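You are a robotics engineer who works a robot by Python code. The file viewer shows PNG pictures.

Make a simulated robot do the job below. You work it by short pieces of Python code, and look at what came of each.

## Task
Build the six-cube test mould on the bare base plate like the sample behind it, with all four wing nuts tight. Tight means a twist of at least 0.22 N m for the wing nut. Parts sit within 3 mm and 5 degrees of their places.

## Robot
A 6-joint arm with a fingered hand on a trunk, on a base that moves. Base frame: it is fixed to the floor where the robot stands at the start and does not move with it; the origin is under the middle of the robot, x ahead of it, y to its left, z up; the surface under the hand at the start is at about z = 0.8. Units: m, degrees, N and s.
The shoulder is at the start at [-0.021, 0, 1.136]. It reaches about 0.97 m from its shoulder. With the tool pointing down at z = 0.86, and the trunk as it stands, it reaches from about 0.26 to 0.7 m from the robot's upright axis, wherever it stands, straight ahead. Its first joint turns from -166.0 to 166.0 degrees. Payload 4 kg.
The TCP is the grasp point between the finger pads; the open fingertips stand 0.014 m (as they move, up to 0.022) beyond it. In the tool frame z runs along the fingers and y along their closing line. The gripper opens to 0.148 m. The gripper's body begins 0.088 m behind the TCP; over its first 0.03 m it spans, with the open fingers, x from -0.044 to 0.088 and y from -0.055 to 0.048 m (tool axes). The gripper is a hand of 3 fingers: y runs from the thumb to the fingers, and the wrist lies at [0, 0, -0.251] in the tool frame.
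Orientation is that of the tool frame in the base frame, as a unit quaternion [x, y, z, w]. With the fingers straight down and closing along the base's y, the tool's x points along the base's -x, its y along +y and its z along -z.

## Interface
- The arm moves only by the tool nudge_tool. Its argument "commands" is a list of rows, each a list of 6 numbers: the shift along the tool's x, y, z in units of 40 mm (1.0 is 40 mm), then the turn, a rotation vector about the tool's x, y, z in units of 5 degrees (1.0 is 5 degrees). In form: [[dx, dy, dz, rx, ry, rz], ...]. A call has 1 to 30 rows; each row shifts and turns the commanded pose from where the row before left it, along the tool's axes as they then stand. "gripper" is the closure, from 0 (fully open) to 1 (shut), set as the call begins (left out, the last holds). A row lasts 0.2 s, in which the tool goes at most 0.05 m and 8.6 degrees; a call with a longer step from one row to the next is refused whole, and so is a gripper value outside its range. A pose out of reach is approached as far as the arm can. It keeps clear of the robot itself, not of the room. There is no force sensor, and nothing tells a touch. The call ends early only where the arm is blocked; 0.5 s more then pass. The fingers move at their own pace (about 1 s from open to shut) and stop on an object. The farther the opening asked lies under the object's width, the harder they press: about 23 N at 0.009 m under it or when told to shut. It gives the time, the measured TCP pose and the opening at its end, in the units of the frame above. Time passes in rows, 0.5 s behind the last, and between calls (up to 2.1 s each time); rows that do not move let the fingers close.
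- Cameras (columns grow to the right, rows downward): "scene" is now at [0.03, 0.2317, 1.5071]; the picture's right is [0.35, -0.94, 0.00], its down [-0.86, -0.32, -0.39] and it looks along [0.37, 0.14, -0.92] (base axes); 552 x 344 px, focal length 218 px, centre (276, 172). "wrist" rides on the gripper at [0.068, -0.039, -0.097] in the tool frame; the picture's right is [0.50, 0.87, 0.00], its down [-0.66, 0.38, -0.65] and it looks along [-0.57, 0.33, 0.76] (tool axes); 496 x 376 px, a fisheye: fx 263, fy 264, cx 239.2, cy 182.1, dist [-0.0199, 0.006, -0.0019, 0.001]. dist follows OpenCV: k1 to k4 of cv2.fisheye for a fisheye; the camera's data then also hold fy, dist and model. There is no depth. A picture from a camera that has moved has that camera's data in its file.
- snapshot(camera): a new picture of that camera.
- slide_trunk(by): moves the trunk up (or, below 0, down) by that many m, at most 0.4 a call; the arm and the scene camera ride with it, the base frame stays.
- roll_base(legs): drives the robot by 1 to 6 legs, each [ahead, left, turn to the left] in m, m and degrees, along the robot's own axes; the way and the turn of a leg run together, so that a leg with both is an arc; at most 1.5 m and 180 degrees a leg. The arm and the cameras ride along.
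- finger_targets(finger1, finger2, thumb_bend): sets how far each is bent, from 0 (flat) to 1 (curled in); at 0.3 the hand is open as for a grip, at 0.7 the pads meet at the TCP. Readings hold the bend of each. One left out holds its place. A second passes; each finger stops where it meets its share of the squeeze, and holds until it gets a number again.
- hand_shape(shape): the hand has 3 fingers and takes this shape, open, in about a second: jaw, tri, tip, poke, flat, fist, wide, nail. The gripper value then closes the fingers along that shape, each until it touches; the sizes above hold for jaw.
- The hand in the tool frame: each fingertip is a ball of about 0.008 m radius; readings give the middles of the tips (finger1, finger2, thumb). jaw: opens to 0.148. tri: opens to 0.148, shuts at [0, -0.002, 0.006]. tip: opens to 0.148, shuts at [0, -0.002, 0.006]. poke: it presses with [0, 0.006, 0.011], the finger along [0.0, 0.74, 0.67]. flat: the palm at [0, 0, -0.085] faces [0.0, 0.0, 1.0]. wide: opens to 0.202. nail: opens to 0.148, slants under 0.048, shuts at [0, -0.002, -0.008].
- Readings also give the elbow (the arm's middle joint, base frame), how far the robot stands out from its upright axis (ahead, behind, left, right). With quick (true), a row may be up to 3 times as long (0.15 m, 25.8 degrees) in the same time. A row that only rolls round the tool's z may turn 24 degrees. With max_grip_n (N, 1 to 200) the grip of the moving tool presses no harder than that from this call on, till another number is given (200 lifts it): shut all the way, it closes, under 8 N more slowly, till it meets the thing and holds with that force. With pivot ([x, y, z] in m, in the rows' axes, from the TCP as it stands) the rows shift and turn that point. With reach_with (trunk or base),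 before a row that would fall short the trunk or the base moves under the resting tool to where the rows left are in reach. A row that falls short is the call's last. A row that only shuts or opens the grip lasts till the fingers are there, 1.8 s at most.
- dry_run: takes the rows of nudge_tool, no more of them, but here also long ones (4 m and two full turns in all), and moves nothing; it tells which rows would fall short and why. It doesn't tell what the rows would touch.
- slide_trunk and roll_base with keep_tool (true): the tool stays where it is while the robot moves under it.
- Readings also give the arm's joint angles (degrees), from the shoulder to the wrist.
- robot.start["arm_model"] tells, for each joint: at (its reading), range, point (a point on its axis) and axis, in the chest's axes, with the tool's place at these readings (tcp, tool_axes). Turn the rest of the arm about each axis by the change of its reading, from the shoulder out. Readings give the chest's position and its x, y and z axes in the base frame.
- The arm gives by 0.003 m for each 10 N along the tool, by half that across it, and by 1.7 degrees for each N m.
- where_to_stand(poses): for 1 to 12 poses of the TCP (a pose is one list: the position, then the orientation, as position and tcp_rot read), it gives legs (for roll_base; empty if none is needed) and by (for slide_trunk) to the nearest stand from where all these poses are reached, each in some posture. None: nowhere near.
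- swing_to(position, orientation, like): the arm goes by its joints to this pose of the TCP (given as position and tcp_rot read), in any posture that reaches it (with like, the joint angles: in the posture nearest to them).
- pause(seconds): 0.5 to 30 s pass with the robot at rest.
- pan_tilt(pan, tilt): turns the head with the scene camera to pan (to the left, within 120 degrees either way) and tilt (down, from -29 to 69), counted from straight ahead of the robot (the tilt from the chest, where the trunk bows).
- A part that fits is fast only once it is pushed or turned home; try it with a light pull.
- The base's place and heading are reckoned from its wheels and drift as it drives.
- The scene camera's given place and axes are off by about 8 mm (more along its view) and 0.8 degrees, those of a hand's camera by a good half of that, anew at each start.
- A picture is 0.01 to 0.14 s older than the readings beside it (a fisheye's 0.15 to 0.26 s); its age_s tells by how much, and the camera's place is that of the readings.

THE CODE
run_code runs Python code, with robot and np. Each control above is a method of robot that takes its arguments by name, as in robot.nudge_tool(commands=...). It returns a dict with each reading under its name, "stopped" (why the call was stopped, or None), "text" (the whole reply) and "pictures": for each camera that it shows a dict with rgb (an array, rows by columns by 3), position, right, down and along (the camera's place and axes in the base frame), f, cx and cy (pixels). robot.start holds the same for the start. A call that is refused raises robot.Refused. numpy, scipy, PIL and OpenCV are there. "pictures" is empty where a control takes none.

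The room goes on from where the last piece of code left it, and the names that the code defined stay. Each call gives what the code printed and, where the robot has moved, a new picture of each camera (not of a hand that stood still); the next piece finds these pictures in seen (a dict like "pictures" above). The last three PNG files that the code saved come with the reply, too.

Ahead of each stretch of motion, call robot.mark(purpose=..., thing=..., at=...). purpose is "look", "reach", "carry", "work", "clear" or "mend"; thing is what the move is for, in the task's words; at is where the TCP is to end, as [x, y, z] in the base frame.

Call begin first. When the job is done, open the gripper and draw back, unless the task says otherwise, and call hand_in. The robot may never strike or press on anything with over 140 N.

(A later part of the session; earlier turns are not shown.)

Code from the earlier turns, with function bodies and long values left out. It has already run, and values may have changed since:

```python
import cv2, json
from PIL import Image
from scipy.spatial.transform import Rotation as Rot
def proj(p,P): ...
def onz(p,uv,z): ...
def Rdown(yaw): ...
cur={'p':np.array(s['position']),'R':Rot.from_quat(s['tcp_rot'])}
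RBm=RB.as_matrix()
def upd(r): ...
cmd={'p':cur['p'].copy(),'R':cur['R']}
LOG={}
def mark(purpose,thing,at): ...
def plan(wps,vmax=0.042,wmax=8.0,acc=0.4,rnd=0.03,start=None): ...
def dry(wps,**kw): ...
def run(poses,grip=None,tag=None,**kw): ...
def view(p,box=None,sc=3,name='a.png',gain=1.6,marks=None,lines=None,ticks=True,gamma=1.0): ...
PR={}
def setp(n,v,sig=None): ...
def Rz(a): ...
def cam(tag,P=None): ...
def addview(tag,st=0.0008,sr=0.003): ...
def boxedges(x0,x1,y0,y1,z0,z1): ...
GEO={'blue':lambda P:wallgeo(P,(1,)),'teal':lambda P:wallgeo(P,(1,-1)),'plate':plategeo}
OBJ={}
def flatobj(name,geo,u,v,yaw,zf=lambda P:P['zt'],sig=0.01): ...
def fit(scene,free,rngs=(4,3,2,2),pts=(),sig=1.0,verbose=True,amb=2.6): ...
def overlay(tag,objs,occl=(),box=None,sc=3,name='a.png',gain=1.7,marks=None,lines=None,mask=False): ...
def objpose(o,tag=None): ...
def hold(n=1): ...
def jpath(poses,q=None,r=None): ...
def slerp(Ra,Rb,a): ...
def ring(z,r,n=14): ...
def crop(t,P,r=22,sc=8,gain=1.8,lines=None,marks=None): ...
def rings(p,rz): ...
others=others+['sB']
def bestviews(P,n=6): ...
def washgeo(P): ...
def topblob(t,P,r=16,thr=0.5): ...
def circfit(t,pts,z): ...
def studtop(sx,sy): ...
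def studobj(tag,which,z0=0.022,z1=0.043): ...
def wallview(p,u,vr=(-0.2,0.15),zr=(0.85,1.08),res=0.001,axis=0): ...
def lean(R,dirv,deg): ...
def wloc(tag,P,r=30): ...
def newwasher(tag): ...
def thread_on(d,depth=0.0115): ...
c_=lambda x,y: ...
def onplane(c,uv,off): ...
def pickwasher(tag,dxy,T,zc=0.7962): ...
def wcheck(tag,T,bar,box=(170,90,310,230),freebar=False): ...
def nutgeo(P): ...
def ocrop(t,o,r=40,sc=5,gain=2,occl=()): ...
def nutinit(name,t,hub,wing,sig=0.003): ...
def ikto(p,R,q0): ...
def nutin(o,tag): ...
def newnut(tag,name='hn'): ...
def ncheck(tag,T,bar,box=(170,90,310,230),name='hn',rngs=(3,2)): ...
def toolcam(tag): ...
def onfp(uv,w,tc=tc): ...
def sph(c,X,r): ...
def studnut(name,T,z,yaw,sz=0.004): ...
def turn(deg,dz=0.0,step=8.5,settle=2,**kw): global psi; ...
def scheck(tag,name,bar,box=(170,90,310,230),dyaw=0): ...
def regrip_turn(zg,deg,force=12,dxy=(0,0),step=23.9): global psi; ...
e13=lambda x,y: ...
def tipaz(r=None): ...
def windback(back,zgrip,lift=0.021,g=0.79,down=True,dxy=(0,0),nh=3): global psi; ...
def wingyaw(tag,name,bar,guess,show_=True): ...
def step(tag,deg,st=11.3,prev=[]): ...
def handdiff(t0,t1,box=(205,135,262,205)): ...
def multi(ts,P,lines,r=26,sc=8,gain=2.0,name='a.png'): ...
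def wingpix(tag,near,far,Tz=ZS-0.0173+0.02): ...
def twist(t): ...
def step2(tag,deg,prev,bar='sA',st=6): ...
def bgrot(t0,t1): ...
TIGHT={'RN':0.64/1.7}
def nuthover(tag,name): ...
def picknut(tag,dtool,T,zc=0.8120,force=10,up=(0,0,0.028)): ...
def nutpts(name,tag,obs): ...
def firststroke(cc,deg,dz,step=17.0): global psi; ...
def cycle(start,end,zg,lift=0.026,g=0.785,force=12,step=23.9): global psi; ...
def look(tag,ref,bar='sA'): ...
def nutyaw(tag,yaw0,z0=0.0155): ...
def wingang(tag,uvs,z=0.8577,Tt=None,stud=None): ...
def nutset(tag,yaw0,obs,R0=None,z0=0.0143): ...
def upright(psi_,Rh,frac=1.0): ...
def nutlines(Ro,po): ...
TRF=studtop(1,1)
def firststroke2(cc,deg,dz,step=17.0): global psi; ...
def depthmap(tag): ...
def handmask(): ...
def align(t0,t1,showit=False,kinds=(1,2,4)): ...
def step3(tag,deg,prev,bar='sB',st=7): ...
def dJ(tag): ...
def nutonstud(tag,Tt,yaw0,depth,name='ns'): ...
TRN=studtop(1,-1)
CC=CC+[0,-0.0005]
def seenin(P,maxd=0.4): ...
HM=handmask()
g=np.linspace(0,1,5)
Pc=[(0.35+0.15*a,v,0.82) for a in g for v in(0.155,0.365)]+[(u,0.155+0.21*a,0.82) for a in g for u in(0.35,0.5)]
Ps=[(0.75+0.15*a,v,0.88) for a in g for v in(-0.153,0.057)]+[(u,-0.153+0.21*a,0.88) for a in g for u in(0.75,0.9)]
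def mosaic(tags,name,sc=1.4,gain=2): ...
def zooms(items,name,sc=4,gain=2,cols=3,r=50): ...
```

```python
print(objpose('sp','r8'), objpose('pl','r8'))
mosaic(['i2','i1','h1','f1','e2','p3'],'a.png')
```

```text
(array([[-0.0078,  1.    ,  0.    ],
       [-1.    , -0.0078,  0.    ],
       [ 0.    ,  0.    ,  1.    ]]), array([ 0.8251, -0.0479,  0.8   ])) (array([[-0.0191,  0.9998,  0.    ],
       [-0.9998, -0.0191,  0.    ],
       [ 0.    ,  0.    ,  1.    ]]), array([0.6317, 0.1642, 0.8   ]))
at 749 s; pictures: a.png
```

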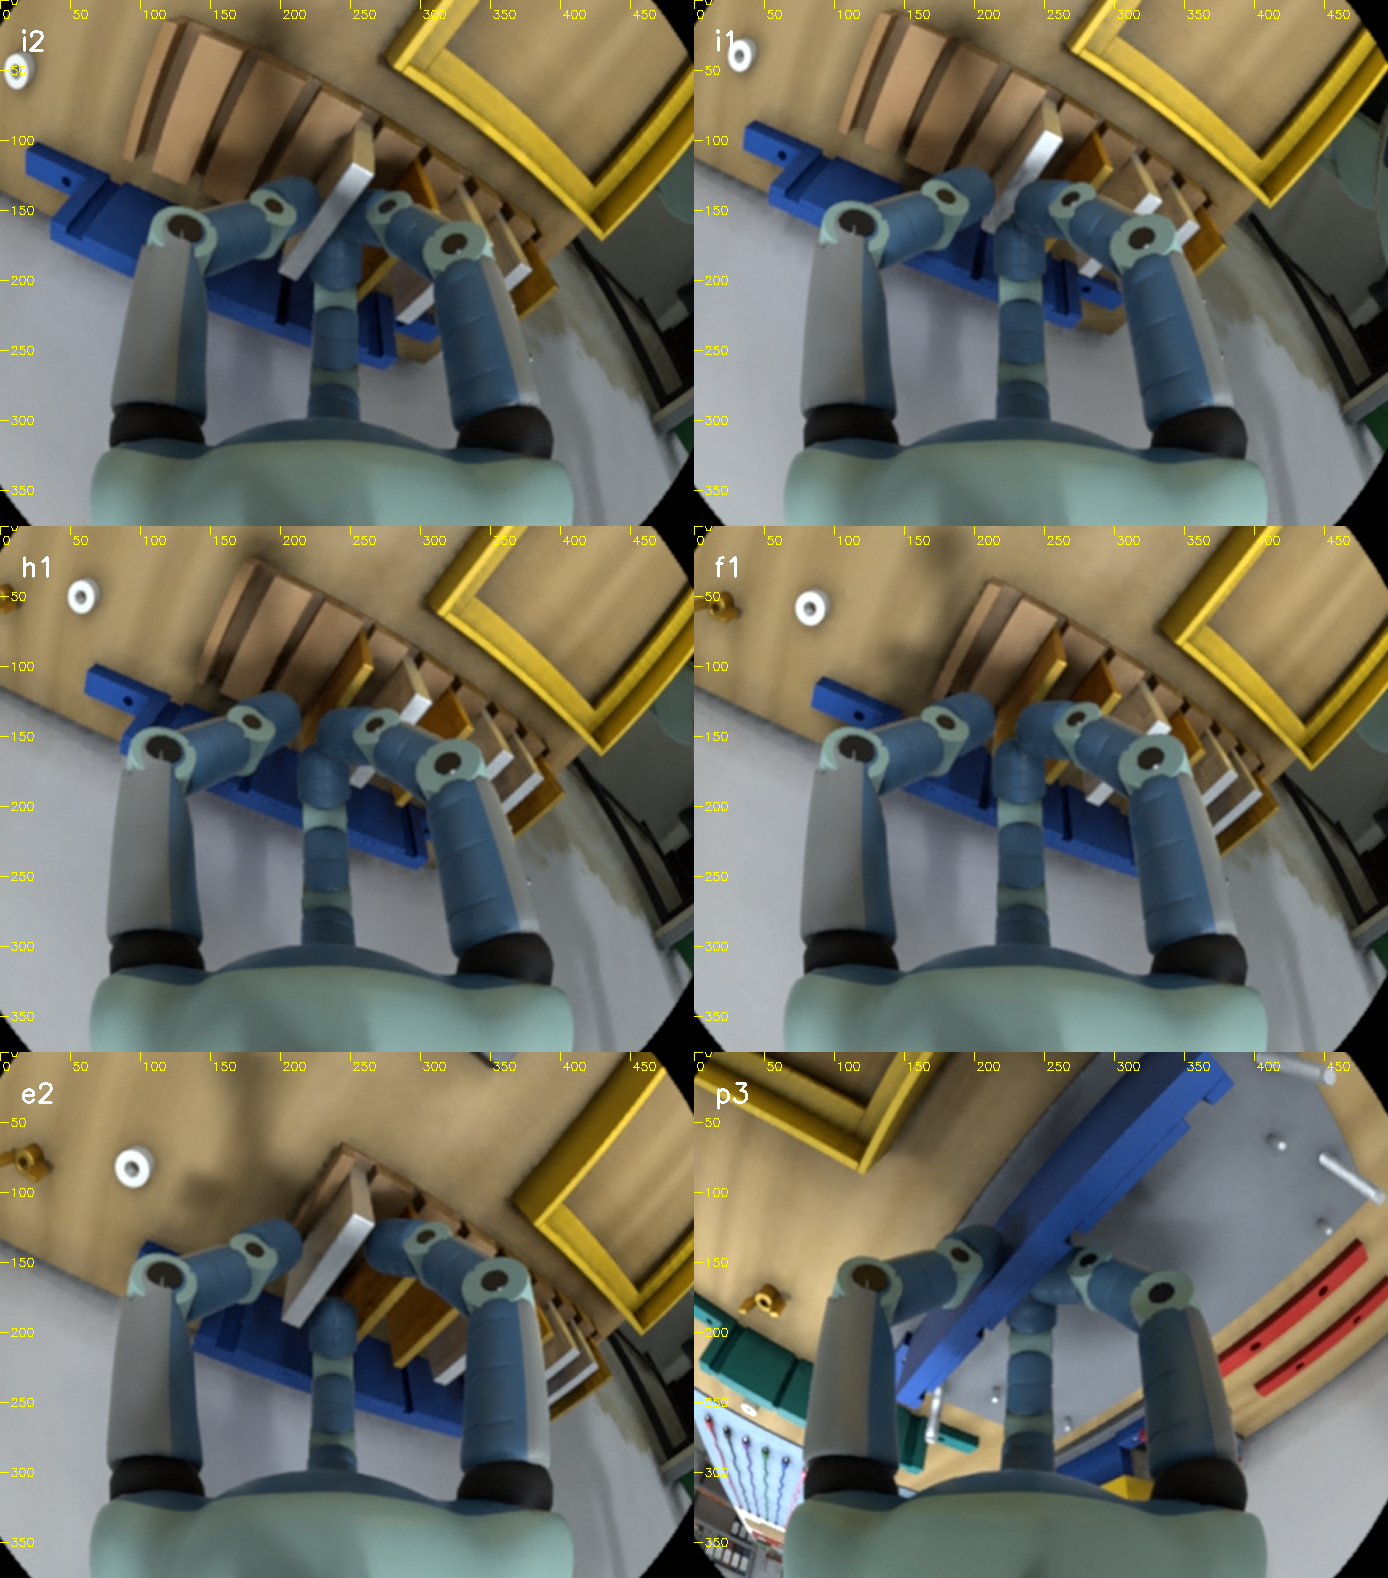

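```python
def collargeo(P):
    X,Y,t,H,x,y,z0,z1=[P['c'+k] for k in('X','Y','t','H','x','y','z0','z1')]
    e=boxedges(-X,X,-Y,Y,0,H)
    def rect(a,b,z): return [((-a,-b,z),(a,-b,z)),((a,-b,z),(a,b,z)),((a,b,z),(-a,b,z)),((-a,b,z),(-a,-b,z))]
    e+=rect(X-t,Y-t,H)+rect(X-t,Y-t,z1)+rect(x,y,z1)+rect(x,y,z0)
    e+=[((sx*(X-t),sy*(Y-t),z1),(sx*(X-t),sy*(Y-t),H)) for sx in(-1,1) for sy in(-1,1)]
    b=[(-X,X,Y-t,Y,0,H),(-X,X,-Y,-Y+t,0,H),(X-t,X,-Y,Y,0,H),(-X,-X+t,-Y,Y,0,H),(-X,X,y,Y,z0,z1),(-X,X,-Y,-y,z0,z1),(x,X,-Y,Y,z0,z1),(-X,-x,-Y,Y,z0,z1)]
    return np.array(e,float),np.array(b,float)
GEO['collar']=collargeo
for t,uvs in [('q3',[(456,71),(495,169)]),('q6',[(452,166),(439,251),(293,302)]),('h3',[(297,35),(476,53),(434,147)]),('i2',[(281,48),(431,171)]),('e2',[(383,124),(458,202)])]:
    print(t,onz(cam(t),np.array(uvs,float),0.828).round(4).tolist())
```

```text
q3 [[0.5018, 0.1611, 0.828], [0.3458, 0.1591, 0.828]]
q6 [[0.4957, 0.1566, 0.828], [0.3406, 0.1589, 0.828], [0.3495, 0.3664, 0.828]]
h3 [[0.4929, 0.1428, 0.828], [0.3385, 0.3495, 0.828], [0.4912, 0.3421, 0.828]]
i2 [[0.4993, 0.366, 0.828], [0.3444, 0.3666, 0.828]]
e2 [[0.4967, 0.3657, 0.828], [0.3433, 0.3671, 0.828]]
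at 749 s; pictures: none, as the robot has not moved
```

```python
for k,v in dict(X=0.1055,Y=0.080,t=0.004,H=0.028,x=0.086,y=0.061,z0=0.008,z1=0.012).items(): setp('c'+k,v,0.004)
flatobj('co','collar',0.421,0.262,-90)
CP=['c'+k for k in('X','Y','t','H','x','y','z0','z1')]
fixed=['q3','q4','q6','q9','q10','q11','q13','q17','o6','o10','o15','n22','n19','n39','n31','n28']
loose=['i2','h1','e2','f1','h3','p3','a1b']
for t in loose:
    if t+'_tx' not in PR: addview(t,st=0.002,sr=0.005)
saved={k:PR[k] for k in PR if any(k.startswith(t+'_') for t in loose)}
sc_={t:(['co'],others+['pl']) for t in fixed}
fit(sc_,['co_','cX','cY','cH'],rngs=(6,4,3),verbose=True)
sc_.update({t:(['co'],[]) for t in ['i2','h1','e2','f1']})
fit(sc_,['co_']+CP+[t+'_' for t in ['i2','h1','e2','f1']],rngs=(3,2,1.5),verbose=1)
print({k:round(PR[k]*1000,1) for k in CP},PR['co_u'],PR['co_v'],np.degrees(PR['co_a']))
ims=[]
for t,box in [('q3',(276,50,496,270)),('q6',(250,130,470,350)),('i2',(270,0,490,220)),('q10',(10,110,230,330))]:
    overlay(t,['co'],occl=others+['pl'] if t[0]=='q' else (),box=box,sc=3,gain=2,name='tmp_.png'); ims.append(np.array(Image.open('tmp_.png'))[...,:3])
Image.fromarray(np.vstack([np.hstack(ims[:2]),np.hstack(ims[2:])])).save('a.png')
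```

```text
q3/co n=524 mad=0.51; q4/co n=505 mad=0.45; q6/co n=430 mad=0.59; q9/co n=360 mad=0.76; q10/co n=425 mad=0.64; q11/co n=278 mad=0.68; q13/co n=278 mad=0.68; q17/co n=428 mad=0.74; o6/co n=311 mad=0.92; o10/co n=259 mad=1.06; o15/co n=264 mad=0.53; n22/co n=307 mad=0.63; n19/co n=322 mad=0.33; n39/co n=277 mad=0.47; n31/co n=80 mad=1.12; n28/co n=90 mad=0.44; 
cX=105.16(0.05), cY=76.84(0.10), cH=29.87(0.06), co_u=423.08(0.09), co_v=262.76(0.05), co_a=-90.76(0.04)
q3/co n=510 mad=0.23; q4/co n=500 mad=0.21; q6/co n=418 mad=0.72; q9/co n=390 mad=0.41; q10/co n=443 mad=0.31; q11/co n=267 mad=0.73; q13/co n=270 mad=0.64; q17/co n=399 mad=0.57; o6/co n=305 mad=0.92; o10/co n=255 mad=0.92; o15/co n=275 mad=0.39; n22/co n=332 mad=0.62; n19/co n=295 mad=0.38; n39/co n=262 mad=0.39; n31/co n=84 mad=1.34; n28/co n=99 mad=0.45; i2/co n=482 mad=0.11; h1/co n=310 mad=0.21; e2/co n=338 mad=0.14; f1/co n=447 mad=0.12; 
{'cX': np.float64(104.8), 'cY': np.float64(76.3), 'ct': np.float64(3.5), 'cH': np.float64(30.1), 'cx': np.float64(87.5), 'cy': np.float64(60.0), 'cz0': np.float64(12.1), 'cz1': np.float64(11.9)} 0.4235370083273433 0.26230803864359087 -90.73877386650041
at 749 s; pictures: tmp_.png, a.png
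```

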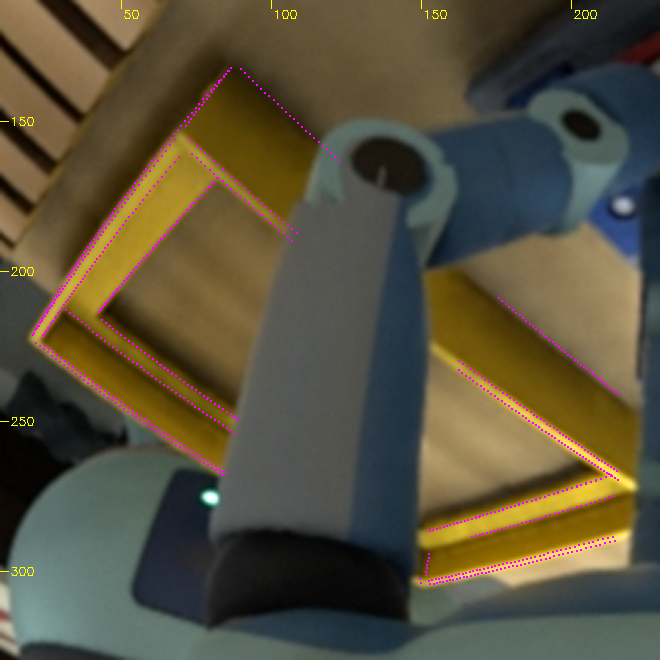

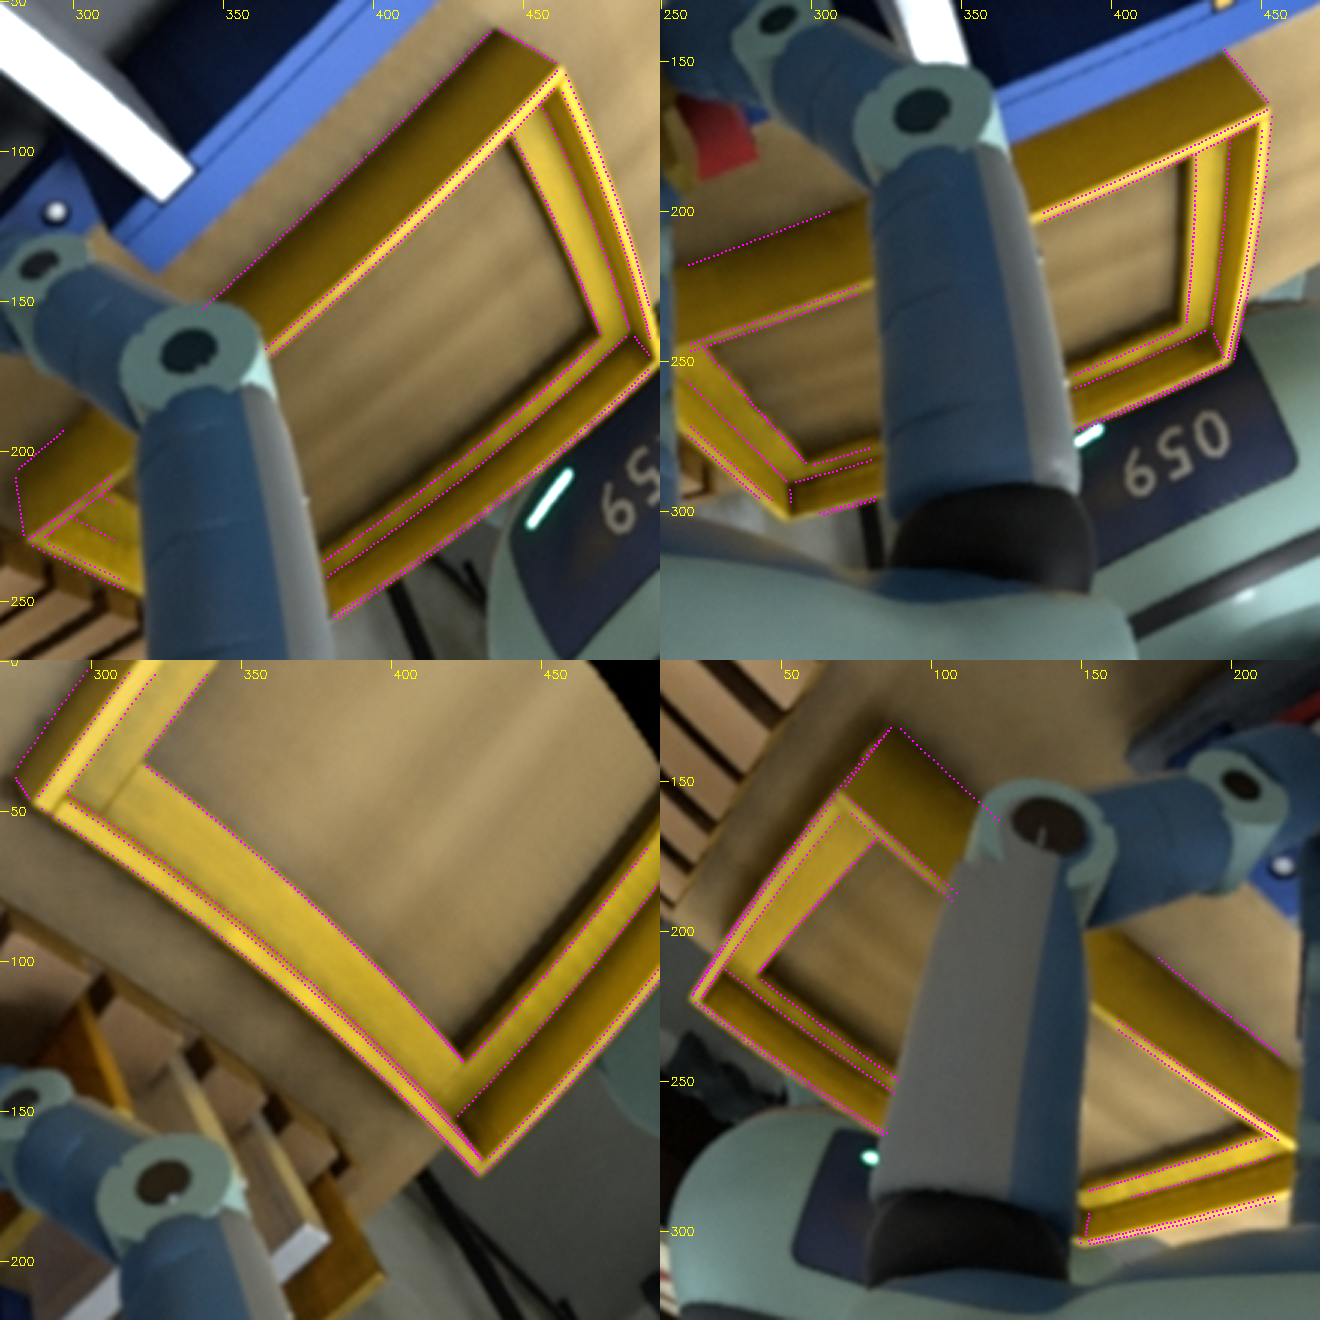

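```python
Rp,pp_=objpose('pl','r8')
for o in ['wN','wM','wF','sN0','sN3']:
    Ro,po=objpose(o,'r8'); print(o,((Rp.T@(po-pp_))*1000).round(1))
    for b in GEO[OBJ[o][0]](PR)[1]:
        C=np.array([[b[i],b[2+j],b[4+k]] for i in(0,1) for j in(0,1) for k in(0,1)]); C=(C@Ro.T+po-pp_)@Rp*1000; print('   ',C.min(0).round(1),C.max(0).round(1))
setp('cs_u',0.8251,0.005); setp('cs_v',-0.0479,0.005); setp('cs_a',np.radians(-90.45),0.02); setp('cs_z',0.850,0.01)
for k in CP: setp('s'+k,PR[k],0.004)
def scgeo(P): return collargeo({k:P['s'+k] for k in CP})
GEO['scollar']=scgeo; OBJ['cs']=('scollar',lambda P,tag:(Rz(P['cs_a']),np.array([P['cs_u'],P['cs_v'],P['cs_z']])))
st=['m20','r8','r7','r3','r5','r1','m28','m26','m23','w14','w13','n35','n24']
sc_={t:(['cs'],[]) for t in st}
fit(sc_,['cs_'],rngs=(6,4,3),verbose=True)
fit(sc_,['cs_']+['s'+k for k in CP],rngs=(3,2,1.5),verbose=True)
ims=[]
for t,box in [('r8',(300,50,496,330)),('m20',(300,30,496,310)),('m28',(0,0,196,280)),('w14',(300,80,496,360))]:
    overlay(t,['cs'],box=box,sc=2.5 if 0 else 3,gain=2,name='tmp_.png'); ims.append(np.array(Image.open('tmp_.png'))[...,:3])
Image.fromarray(np.vstack([np.hstack(ims[:2]),np.hstack(ims[2:])])).save('a.png')
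```

```text
wN [ -0.6 -65.5  10.1]
    [-100.4  -71.5   10. ] [ 99.3 -61.5  60.2]
    [-100.4  -61.8   10. ] [-90.1 -57.7  60. ]
    [-79.9 -61.7  10. ] [-31.2 -57.6  60.1]
    [-25.  -61.7  10. ] [ 23.8 -57.5  60.1]
    [ 30.  -61.6  10.1] [ 78.8 -57.5  60.2]
    [ 88.9 -61.5  10.1] [ 99.3 -57.4  60.2]
    [-148.7  -75.5    9.9] [-100.4  -57.7   21.9]
    [ 99.3 -75.2  10.1] [147.6 -57.4  22.1]
wM [-0.1  0.3  9.7]
    [-100.    -3.6    9.7] [99.7  4.3 59.8]
    [-100.    -7.6    9.7] [-89.7  -3.5  59.8]
    [-79.5  -7.6   9.7] [-30.7  -3.5  59.8]
    [-24.5  -7.6   9.7] [24.2 -3.5 59.8]
    [30.5 -7.6  9.8] [79.2 -3.6 59.8]
    [89.4 -7.6  9.8] [99.7 -3.6 59.8]
    [-100.     4.2    9.7] [-89.7   8.3  59.8]
    [-79.5   4.2   9.7] [-30.7   8.3  59.8]
    [-24.5   4.2   9.7] [24.2  8.3 59.8]
    [30.5  4.2  9.7] [79.2  8.3 59.8]
    [89.4  4.2  9.8] [99.7  8.3 59.8]
    [-148.3   -7.6    9.7] [-100.     8.3   21.6]
    [99.7 -7.6  9.8] [148.    8.3  21.7]
wF [ 0.6 66.  10. ]
    [-99.3  62.   10. ] [100.4  71.9  60. ]
    [90.1 57.9 10. ] [100.4  62.   60. ]
    [31.2 58.  10. ] [79.9 62.1 60. ]
    [-23.8  58.   10. ] [24.9 62.1 60. ]
    [-78.8  58.   10. ] [-30.1  62.1  60. ]
    [-99.3  58.   10. ] [-89.   62.1  60. ]
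    [100.4  57.9  10. ] [148.7  75.7  21.9]
    [-147.6   58.1   10. ] [-99.3  75.8  21.9]
sN0 [-84.7 -32.3  59.9]
    [-89.3 -60.5  10.1] [-80.5  -4.1  60. ]
sN3 [ 84.3 -32.4  60.3]
    [ 80.  -60.7  10.5] [88.7 -4.2 60.4]
m20/cs n=521 mad=0.98; r8/cs n=389 mad=1.25; r7/cs n=353 mad=0.90; r3/cs n=317 mad=0.71; r5/cs n=157 mad=0.52; r1/cs n=144 mad=0.68; m28/cs n=274 mad=0.50; m26/cs n=320 mad=0.18; m23/cs n=169 mad=0.18; w14/cs n=287 mad=0.38; w13/cs n=268 mad=0.39; n35/cs n=307 mad=0.98; n24/cs n=297 mad=0.55; 
cs_u=822.33(0.04), cs_v=-47.64(0.04), cs_a=-90.31(0.03), cs_z=851.78(0.03)
m20/cs n=535 mad=0.34; r8/cs n=411 mad=0.94; r7/cs n=355 mad=0.59; r3/cs n=328 mad=0.27; r5/cs n=169 mad=0.30; r1/cs n=158 mad=0.66; m28/cs n=300 mad=0.68; m26/cs n=319 mad=0.18; m23/cs n=164 mad=0.16; w14/cs n=334 mad=0.27; w13/cs n=306 mad=0.39; n35/cs n=328 mad=1.15; n24/cs n=315 mad=0.33; 
cs_u=821.72(0.16), cs_v=-46.18(0.14), cs_a=-90.65(0.04), cs_z=852.67(0.08), scX=103.26(0.15), scY=76.26(0.17), sct=3.68(0.05), scH=29.14(0.09), scx=85.88(0.14), scy=59.63(0.15), scz0=11.10(0.12), scz1=11.04(0.12)
at 749 s; pictures: tmp_.png, a.png
```

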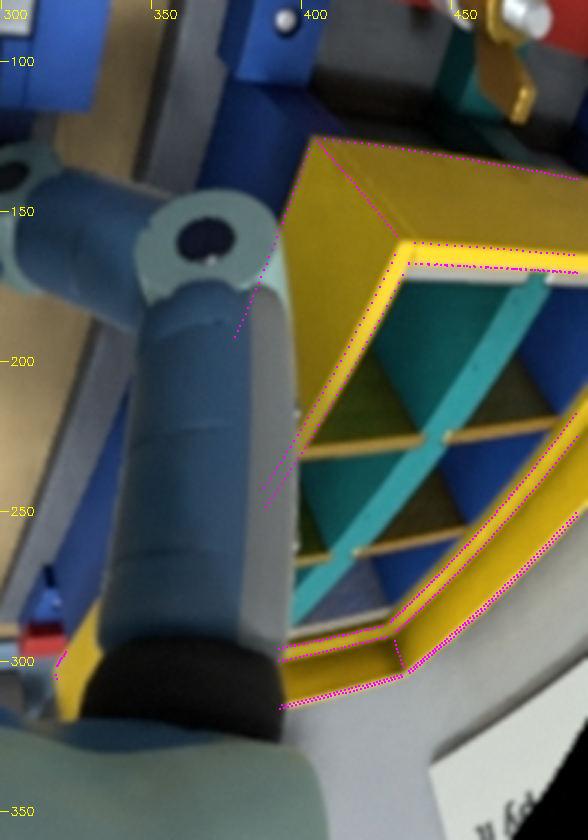

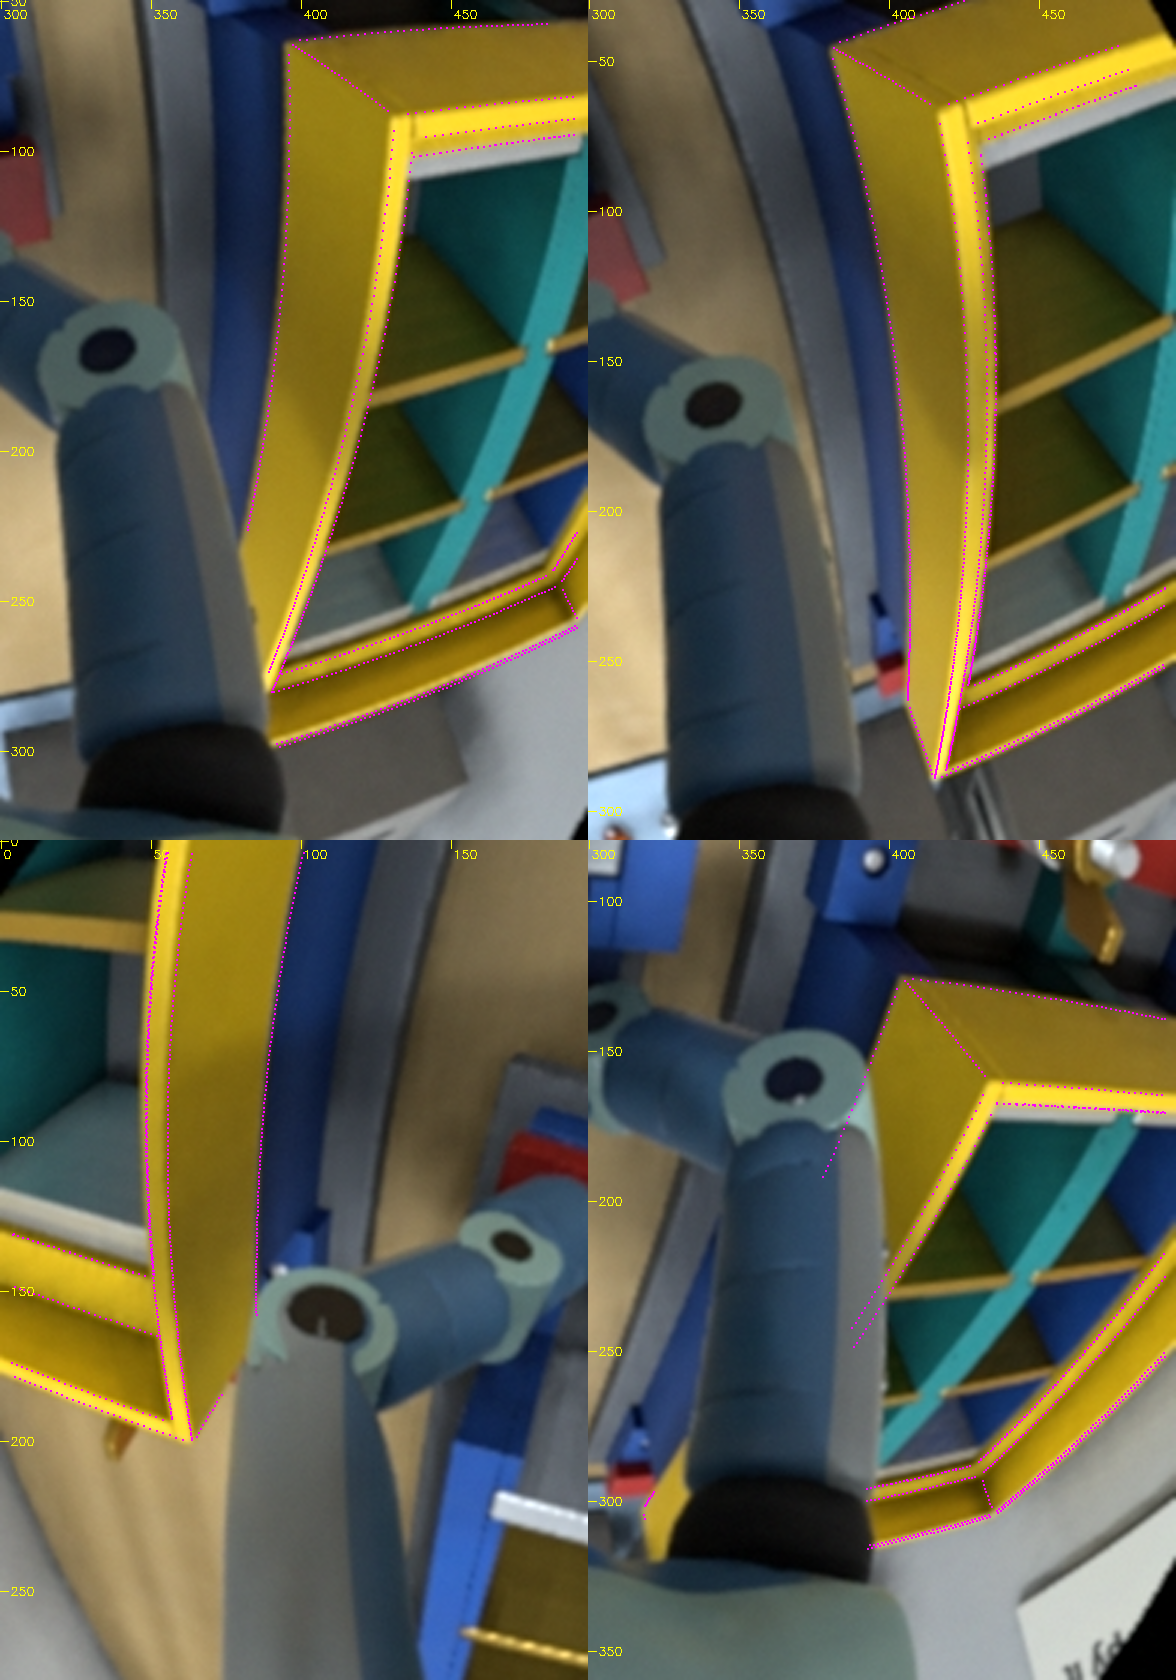

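```python
Rc,pc=objpose('co','r8'); yc=np.degrees(PR['co_a'])+90; print(pc,yc)
Rg=Rdown(yc); pg=pc+Rg.apply([0,-0.016,0]); pg[2]=0.822; print(pg,np.hypot(*(pg[:2]-[0.205,0.173])))
wp=[(np.r_[CC,0.90],Rdown(-110)),(pg+[0,0,0.06],Rg),(pg,Rg)]
print(dry(wp)); print(jpath(plan(wp))[-4:].round(2))
def basepose(p,R): return list(map(float,RBm@p))+list(map(float,(Rot.from_matrix(RBm)*R).as_quat()))
pm=objpose('pl','r8')[1]+[0,-0.016,0.075]
print(robot.where_to_stand(poses=[basepose(pg,Rg),basepose(pg+[0,0,0.08],Rg),basepose(pm,Rg)])['text'])
```

```text
[0.4235 0.2623 0.8   ] -0.7387738665004093
[0.4233 0.2463 0.822 ] 0.23030970936854162
would fall short: row 17, 18, 19 (row 17: joint 3 at its end (1 is at the shoulder); short by 0.013 m and 4.0 degrees; the last pose is in reach with the trunk moved by -0.15 m; with reach_with the robot looks for a place from which the rows are in reach)
fingertips at the last pose, as now bent (base frame): [[0.349, 0.331, 0.815], [0.365, 0.332, 0.821], [0.365, 0.316, 0.818]]
[[  3.91  14.87   0.   149.78   2.63   8.52 -70.97   0.  ]
 [  0.81  17.26   0.   151.1    0.24   4.8  -70.96   0.  ]
 [  0.8   24.62   0.   150.44  -0.61  -1.9  -70.1    0.  ]
 [  0.8   28.28   0.   149.86  -0.23  -4.98 -70.48   0.  ]]
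legs: [[-0.075, 0.0, 0.0]]
by: 0.0
at 749 s; pictures: scene, wrist
```

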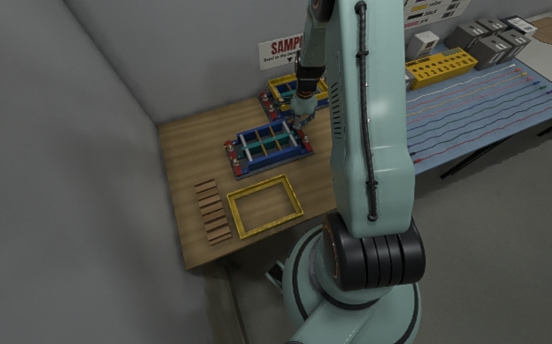

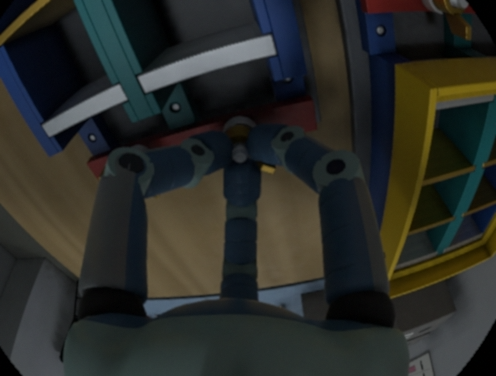

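```python
p0=cmd['p'].copy(); mark('clear','wing nut',np.r_[CC,0.885])
ps=hold(2)+[(p0,Rdown(-131)),(p0+[0,0,0.002],Rdown(-123)),(p0+[0,0,0.008],Rdown(-116)),(p0+[0,0,0.018],Rdown(-113)),(p0+[0,0,0.032],Rdown(-111))]
r=run(ps,grip=0.785); print(tipaz())
if not r['stopped'] and np.linalg.norm(cur['p']-cmd['p'])<0.006:
    hd=np.radians(r['robot x, y, heading'][2]-11.8); dB=0.12*np.array([np.cos(hd),np.sin(hd),0])
    mark('reach','collar',pg)
    ph_=pg+dB; ph_[2]=0.895
    ps=plan([(np.array([0.635,0.07,0.90]),Rdown(-92)),(ph_,Rg)],vmax=0.04,wmax=12,acc=0.5)
    r=run(ps+[ps[-1]]*2,grip=0.0,quick=True); psi=yc
    look('r9','r5','sB')
    for Tt,y in ((TRN,-39),(TRF,-39),(studtop(-1,1),-87),(studtop(-1,-1),-146.5)):
        try: nutonstud('r9',Tt,y,0.0175)
        except Exception as e: print('not seen')
```

```text
t=751.3 stop=None p=[0.6633 0.0283 0.8826] yaw=-110.72 err_mm=[ 0.7  1.6 -0.8] err_deg=[-0.26 -0.01  0.28] open=0.0322 bend=[0.61, 0.61, 0.61] j=[35.6, 34.6, 0.0, 105.3, 6.7, 34.6, -0.7]
('r', array([24.8, 23.9, 23.7]), 'lat', array([-0. ,  0.5, -0.2]), 'z', array([6. , 5.6, 6. ]))
t=754.0 stop=None p=[0.535  0.2875 0.8939] yaw=-0.21 err_mm=[-1.6  1.5 -1.1] err_deg=[-0.01 -0.11  0.53] open=0.1470 bend=[0.3, 0.3, 0.3] j=[0.4, 20.3, 0.0, 130.9, -0.2, 21.6, -70.7]
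twist (np.float64(0.24), array([-1.3,  0.9,  0. ])) hand - stud [-127.1  259.6   39.3]
not seen
not seen
r9 yaw -86.8 [  0.1  -0.6 -17.5]
r9 yaw -146.0 [  0.5  -0.4 -17.1]
at 754 s; pictures: scene, wrist, a.png, tmp_.png
```

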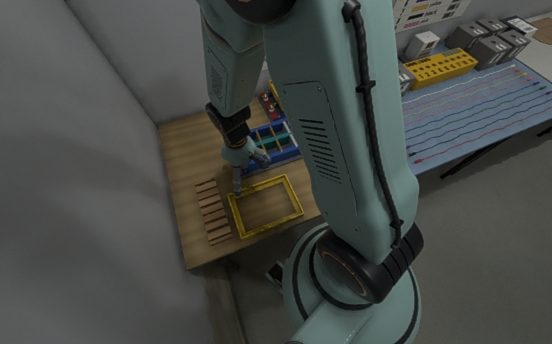

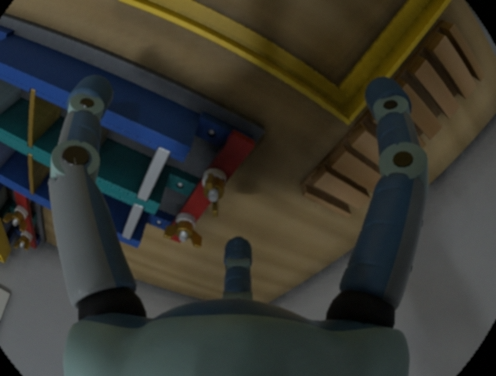

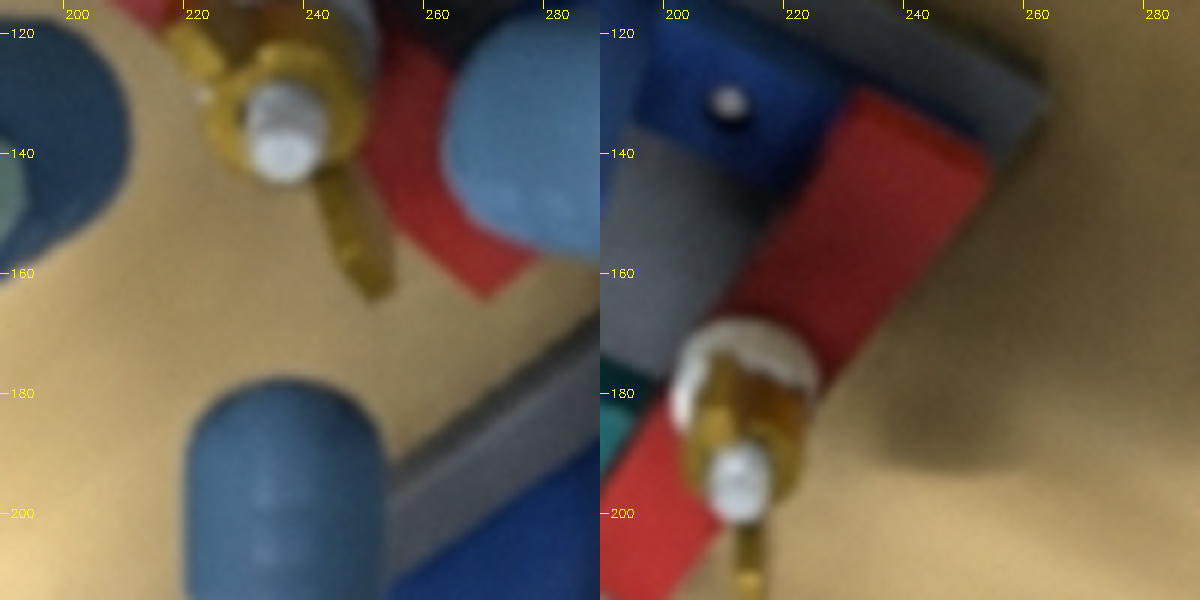

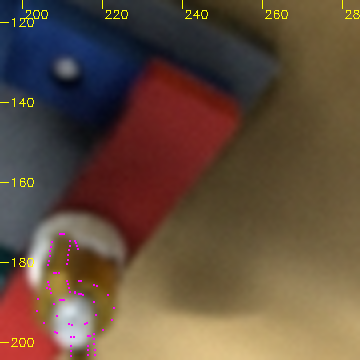

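```python
T=studtop(-1,-1); CC=np.array([0.6018,0.3005]); pd=np.r_[CC,0.8512]
mark('reach','wing nut',pd)
ps=plan([(np.r_[CC-[0.006,0.001],0.890],Rdown(-23)),(np.r_[CC,0.879],Rdown(-23))],vmax=0.018,wmax=6,acc=0.6)
run(ps+[ps[-1]]*2,grip=0.785); psi=-23; print(tipaz())
look('r10','r5','sB')
```

```text
t=756.1 stop=None p=[0.6    0.3021 0.8796] yaw=-22.82 err_mm=[-1.8  1.6  0.6] err_deg=[-0.08  0.14  0.18] open=0.0380 bend=[0.62, 0.62, 0.59] j=[1.3, 28.3, 0.0, 117.8, 0.2, 27.2, -49.3]
('r', array([23.5, 21.9, 28.3]), 'lat', array([1.7, 0.6, 0. ]), 'z', array([4.9, 4.5, 5.9]))
twist (np.float64(0.27), array([-1.9,  2.5,  0.2])) hand - stud [-1.1  1.9 23.5]
at 756 s; pictures: scene, wrist, a.png
```

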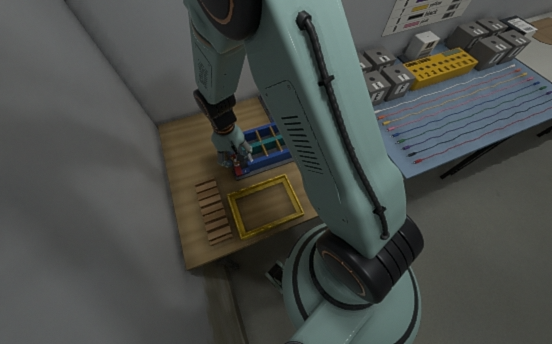

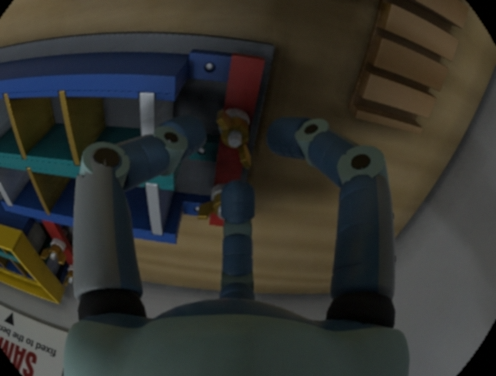

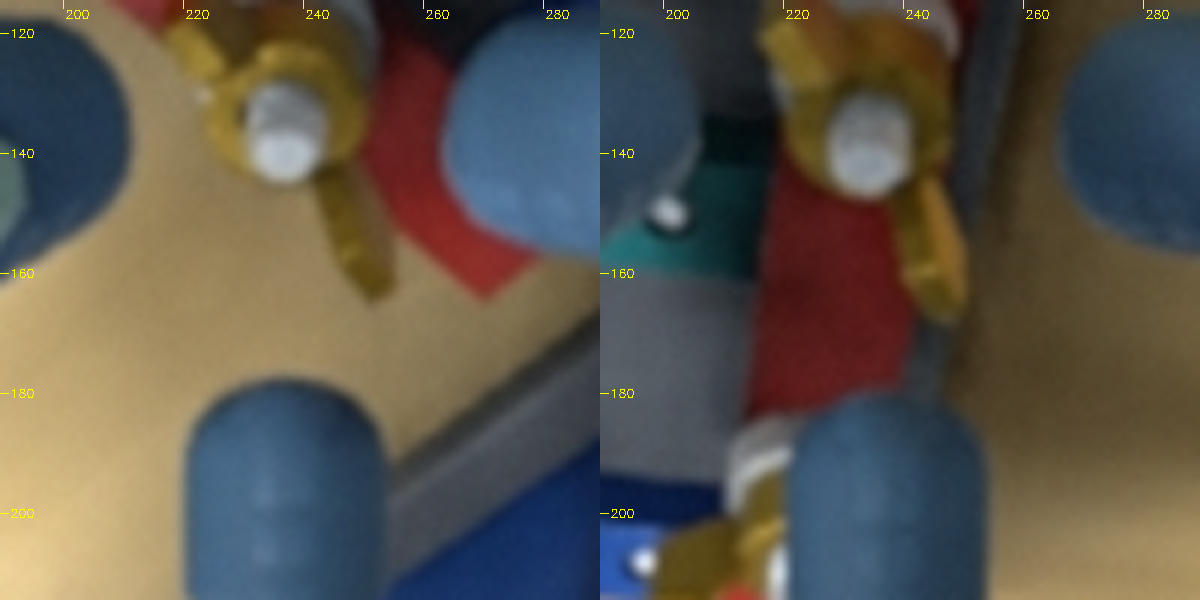

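```python
CC=CC+[0.0005,-0.0008]; pd=np.r_[CC,0.8513]; pu=cmd['p'].copy(); R=cmd['R']
mark('work','wing nut',pd)
run([(np.r_[CC,pu[2]-0.003],R),(np.r_[CC,pu[2]-0.010],R),(np.r_[CC,pu[2]-0.020],R),(pd,R)],grip=0.83); print(tipaz())
ps=hold(3)+[(pd,Rdown(psi-44/6*(k+1))) for k in range(6)]; psi-=44
run(ps+[ps[-1]]*4,grip=1.0,max_grip_n=12); print(tipaz()); look('r11','r8','sB'); print(dJ('r11'),psi)
```

```text
t=757.5 stop=None p=[0.6007 0.3021 0.8508] yaw=-22.82 err_mm=[-1.6  2.4 -0.5] err_deg=[-0.04  0.25  0.18] open=0.0243 bend=[0.63, 0.62, 0.63] j=[1.5, 32.1, 0.0, 117.3, 0.3, 23.9, -49.6]
('r', array([21.2, 21.9, 21.2]), 'lat', array([ 0.5,  0.1, -0.2]), 'z', array([5.4, 6.5, 6.1]))
t=760.4 stop=None p=[0.6034 0.2914 0.8594] yaw=-65.55 err_mm=[ 1.1 -8.3  8.1] err_deg=[ 0.41 -0.04  1.45] open=0.0076 bend=[0.65, 0.71, 0.7] j=[2.6, 31.1, 0.0, 117.6, 1.3, 24.2, -8.9]
('r', array([20.4,  7. , 10.3]), 'lat', array([-5.6, -2. ,  0.7]), 'z', array([4., 6., 6.]))
twist (np.float64(1.52), array([ 2.3, -8.1,  7.4])) hand - stud [ 3.6 -9.5  3. ]
[ 1.31 -1.12  0.38  1.31  0.47 -4.02] -67
at 760 s; pictures: scene, wrist, a.png
```

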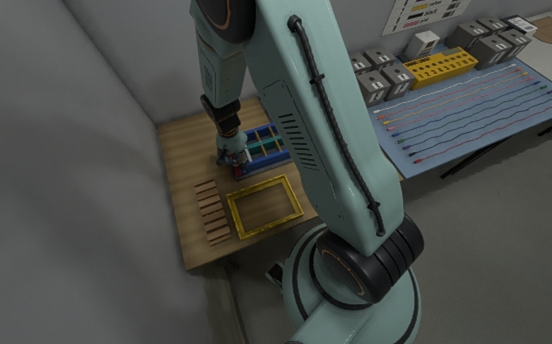

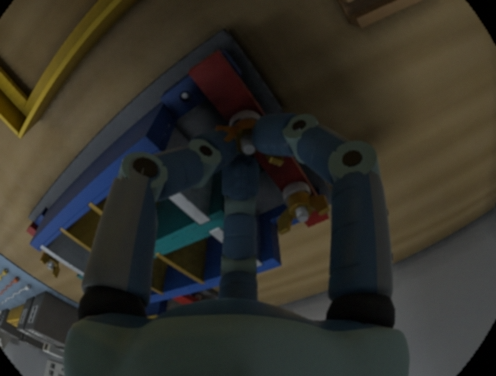

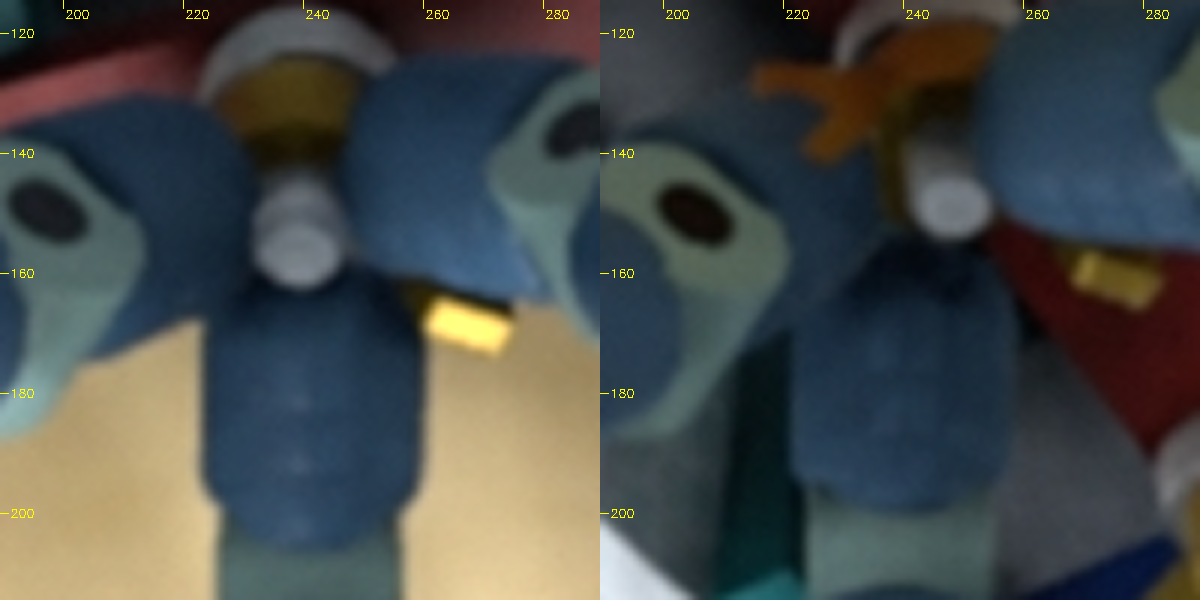

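```python
print(wingang('r11',(275.7,161),stud=(248.3,149.3))); TIGHT['LN']=0.7
p0=cmd['p'].copy(); mark('clear','wing nut',np.r_[CC,0.885])
ps=[(p0+[0,0,0.002],Rdown(-59)),(p0+[0,0,0.005],Rdown(-51)),(p0+[0,0,0.010],Rdown(-44)),(p0+[0,0,0.020],Rdown(-40)),(p0+[0,0,0.034],Rdown(-37))]
r=run(ps,grip=0.80); print(tipaz())
if not r['stopped'] and np.linalg.norm(cur['p']-cmd['p'])<0.006:
    mark('reach','collar',pg)
    ps=plan([(ph_,Rg)],vmax=0.025,wmax=8,acc=0.5)
    r=run(ps+[ps[-1]]*2,grip=0.0); psi=yc
    look('r12','r9','sB')
    for Tt,y in ((studtop(-1,1),-87),(studtop(-1,-1),-146.5)): nutonstud('r12',Tt,y,0.0175)
```

```text
(np.float64(32.4), np.float64(15.6), array([ 0.8, -0.5,  0. ]))
t=761.9 stop=None p=[0.6022 0.3013 0.8856] yaw=-36.76 err_mm=[-0.1  1.6  0.3] err_deg=[-0.15 -0.06  0.24] open=0.0293 bend=[0.62, 0.62, 0.62] j=[1.5, 27.3, 0.0, 117.7, 0.1, 28.0, -35.5]
('r', array([23.1, 21.8, 22.8]), 'lat', array([ 1.1, -0.3, -0.1]), 'z', array([5.7, 6.4, 5.9]))
t=763.5 stop=None p=[0.5346 0.2852 0.8944] yaw=0.02 err_mm=[-2.  -0.8 -0.6] err_deg=[-0.24 -0.09  0.76] open=0.1477 bend=[0.3, 0.3, 0.3] j=[0.5, 20.3, 0.0, 130.8, -0.4, 22.0, -70.6]
twist (np.float64(0.32), array([-0.7,  0.3, -0.2])) hand - stud [-65.1 -14.8  39.1]
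r12 yaw -86.9 [  0.1  -0.5 -17.6]
r12 yaw -147.7 [  0.5  -0.2 -17. ]
at 764 s; pictures: scene, wrist, a.png, tmp_.png
```

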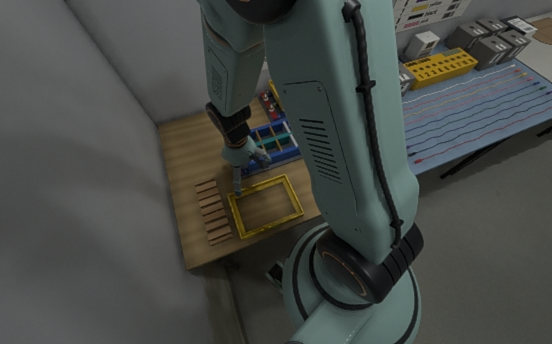

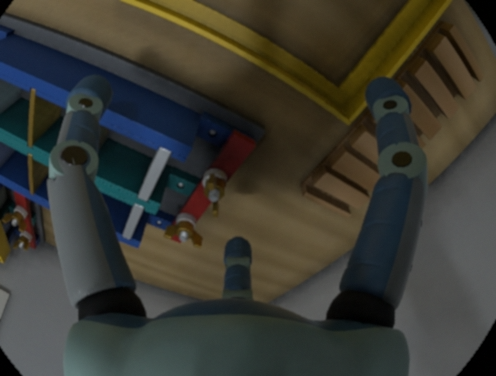

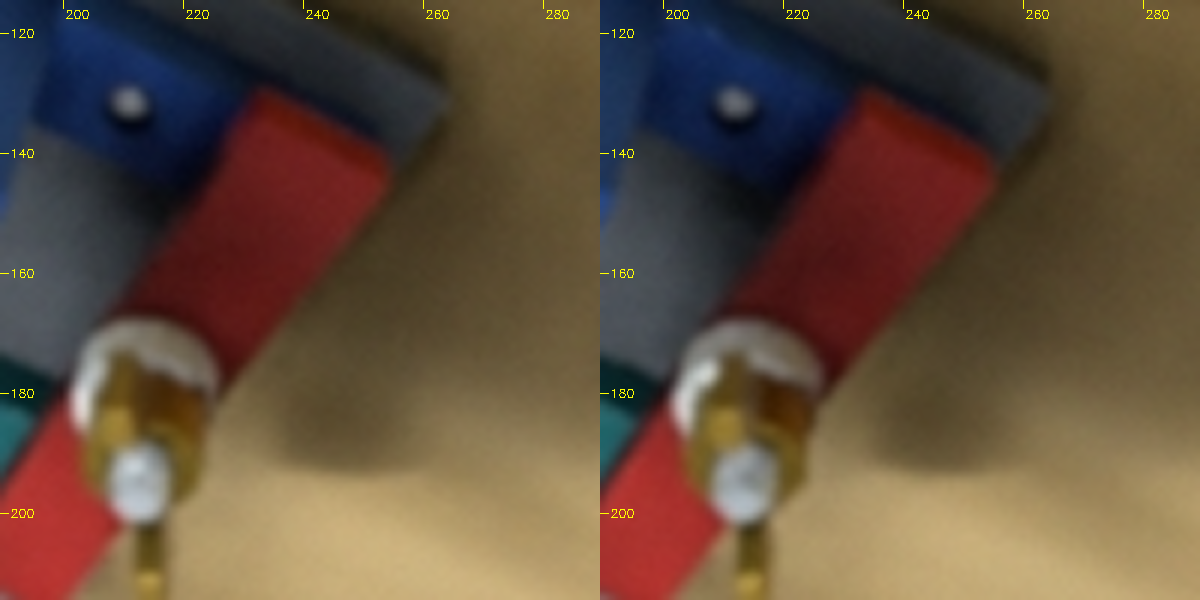

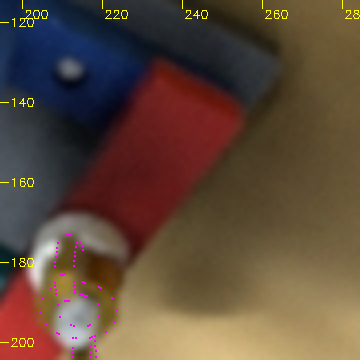

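```python
mark('reach','collar',pg)
b0=cur['p']-cmd['p']; dR=cmd['R']*cur['R'].inv(); h0=cur['r']['robot x, y, heading']
r=robot.roll_base(legs=[[-0.12,0,0]]); upd(r); print(r['text'])
r=robot.hand_shape(shape='wide'); upd(r); print(r['text'])
```

```text
time_s: 765.1
position: [0.3652, 0.3268, 0.8964]
tcp_rot: [-0.099, 0.995, -0.002, 0.001]
opening: 0.1477
shape: jaw
bend: [0.3, 0.3, 0.3]
fingertips: [[0.0704, 0.0409, 0.0056], [-0.0715, 0.0409, 0.0055], [-0.0001, -0.0828, 0.0061]]
joint angles: [0.5, 20.3, 0.0, 130.6, -0.4, 22.1, -70.5]
elbow: [0.22, 0.2448, 1.4527]
trunk travel left (down, up): [-0.285, 0.032]
robot x, y, heading: [0.0648, 0.1521, 30.8]
stands out: [0.44, 0.271, 0.346, 0.26]
chest position: [0.0191, 0.1259, 1.14]
chest axes: [[0.8521, 0.5093, -0.1201], [-0.513, 0.8584, 0.0], [0.1031, 0.0616, 0.9928]]
head pan, tilt: [-42.0, 62.0]
time_s: 766.0
position: [0.3654, 0.3269, 0.8962]
tcp_rot: [-0.099, 0.995, -0.002, 0.0]
opening: 0.2019
shape: wide
bend: [0.05, 0.05, 0.0]
fingertips: [[0.0952, 0.0538, -0.0115], [-0.0942, 0.0546, -0.0105], [-0.0002, -0.1091, -0.0121]]
joint angles: [0.5, 20.3, 0.0, 130.6, -0.4, 22.1, -70.5]
elbow: [0.22, 0.2448, 1.4527]
trunk travel left (down, up): [-0.285, 0.032]
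robot x, y, heading: [0.0645, 0.1519, 30.8]
stands out: [0.47, 0.27, 0.345, 0.26]
chest position: [0.0194, 0.1261, 1.1401]
chest axes: [[0.8521, 0.5093, -0.1207], [-0.513, 0.8584, 0.0], [0.1036, 0.0619, 0.9927]]
head pan, tilt: [-42.0, 62.0]
at 766 s; pictures: scene, wrist
```

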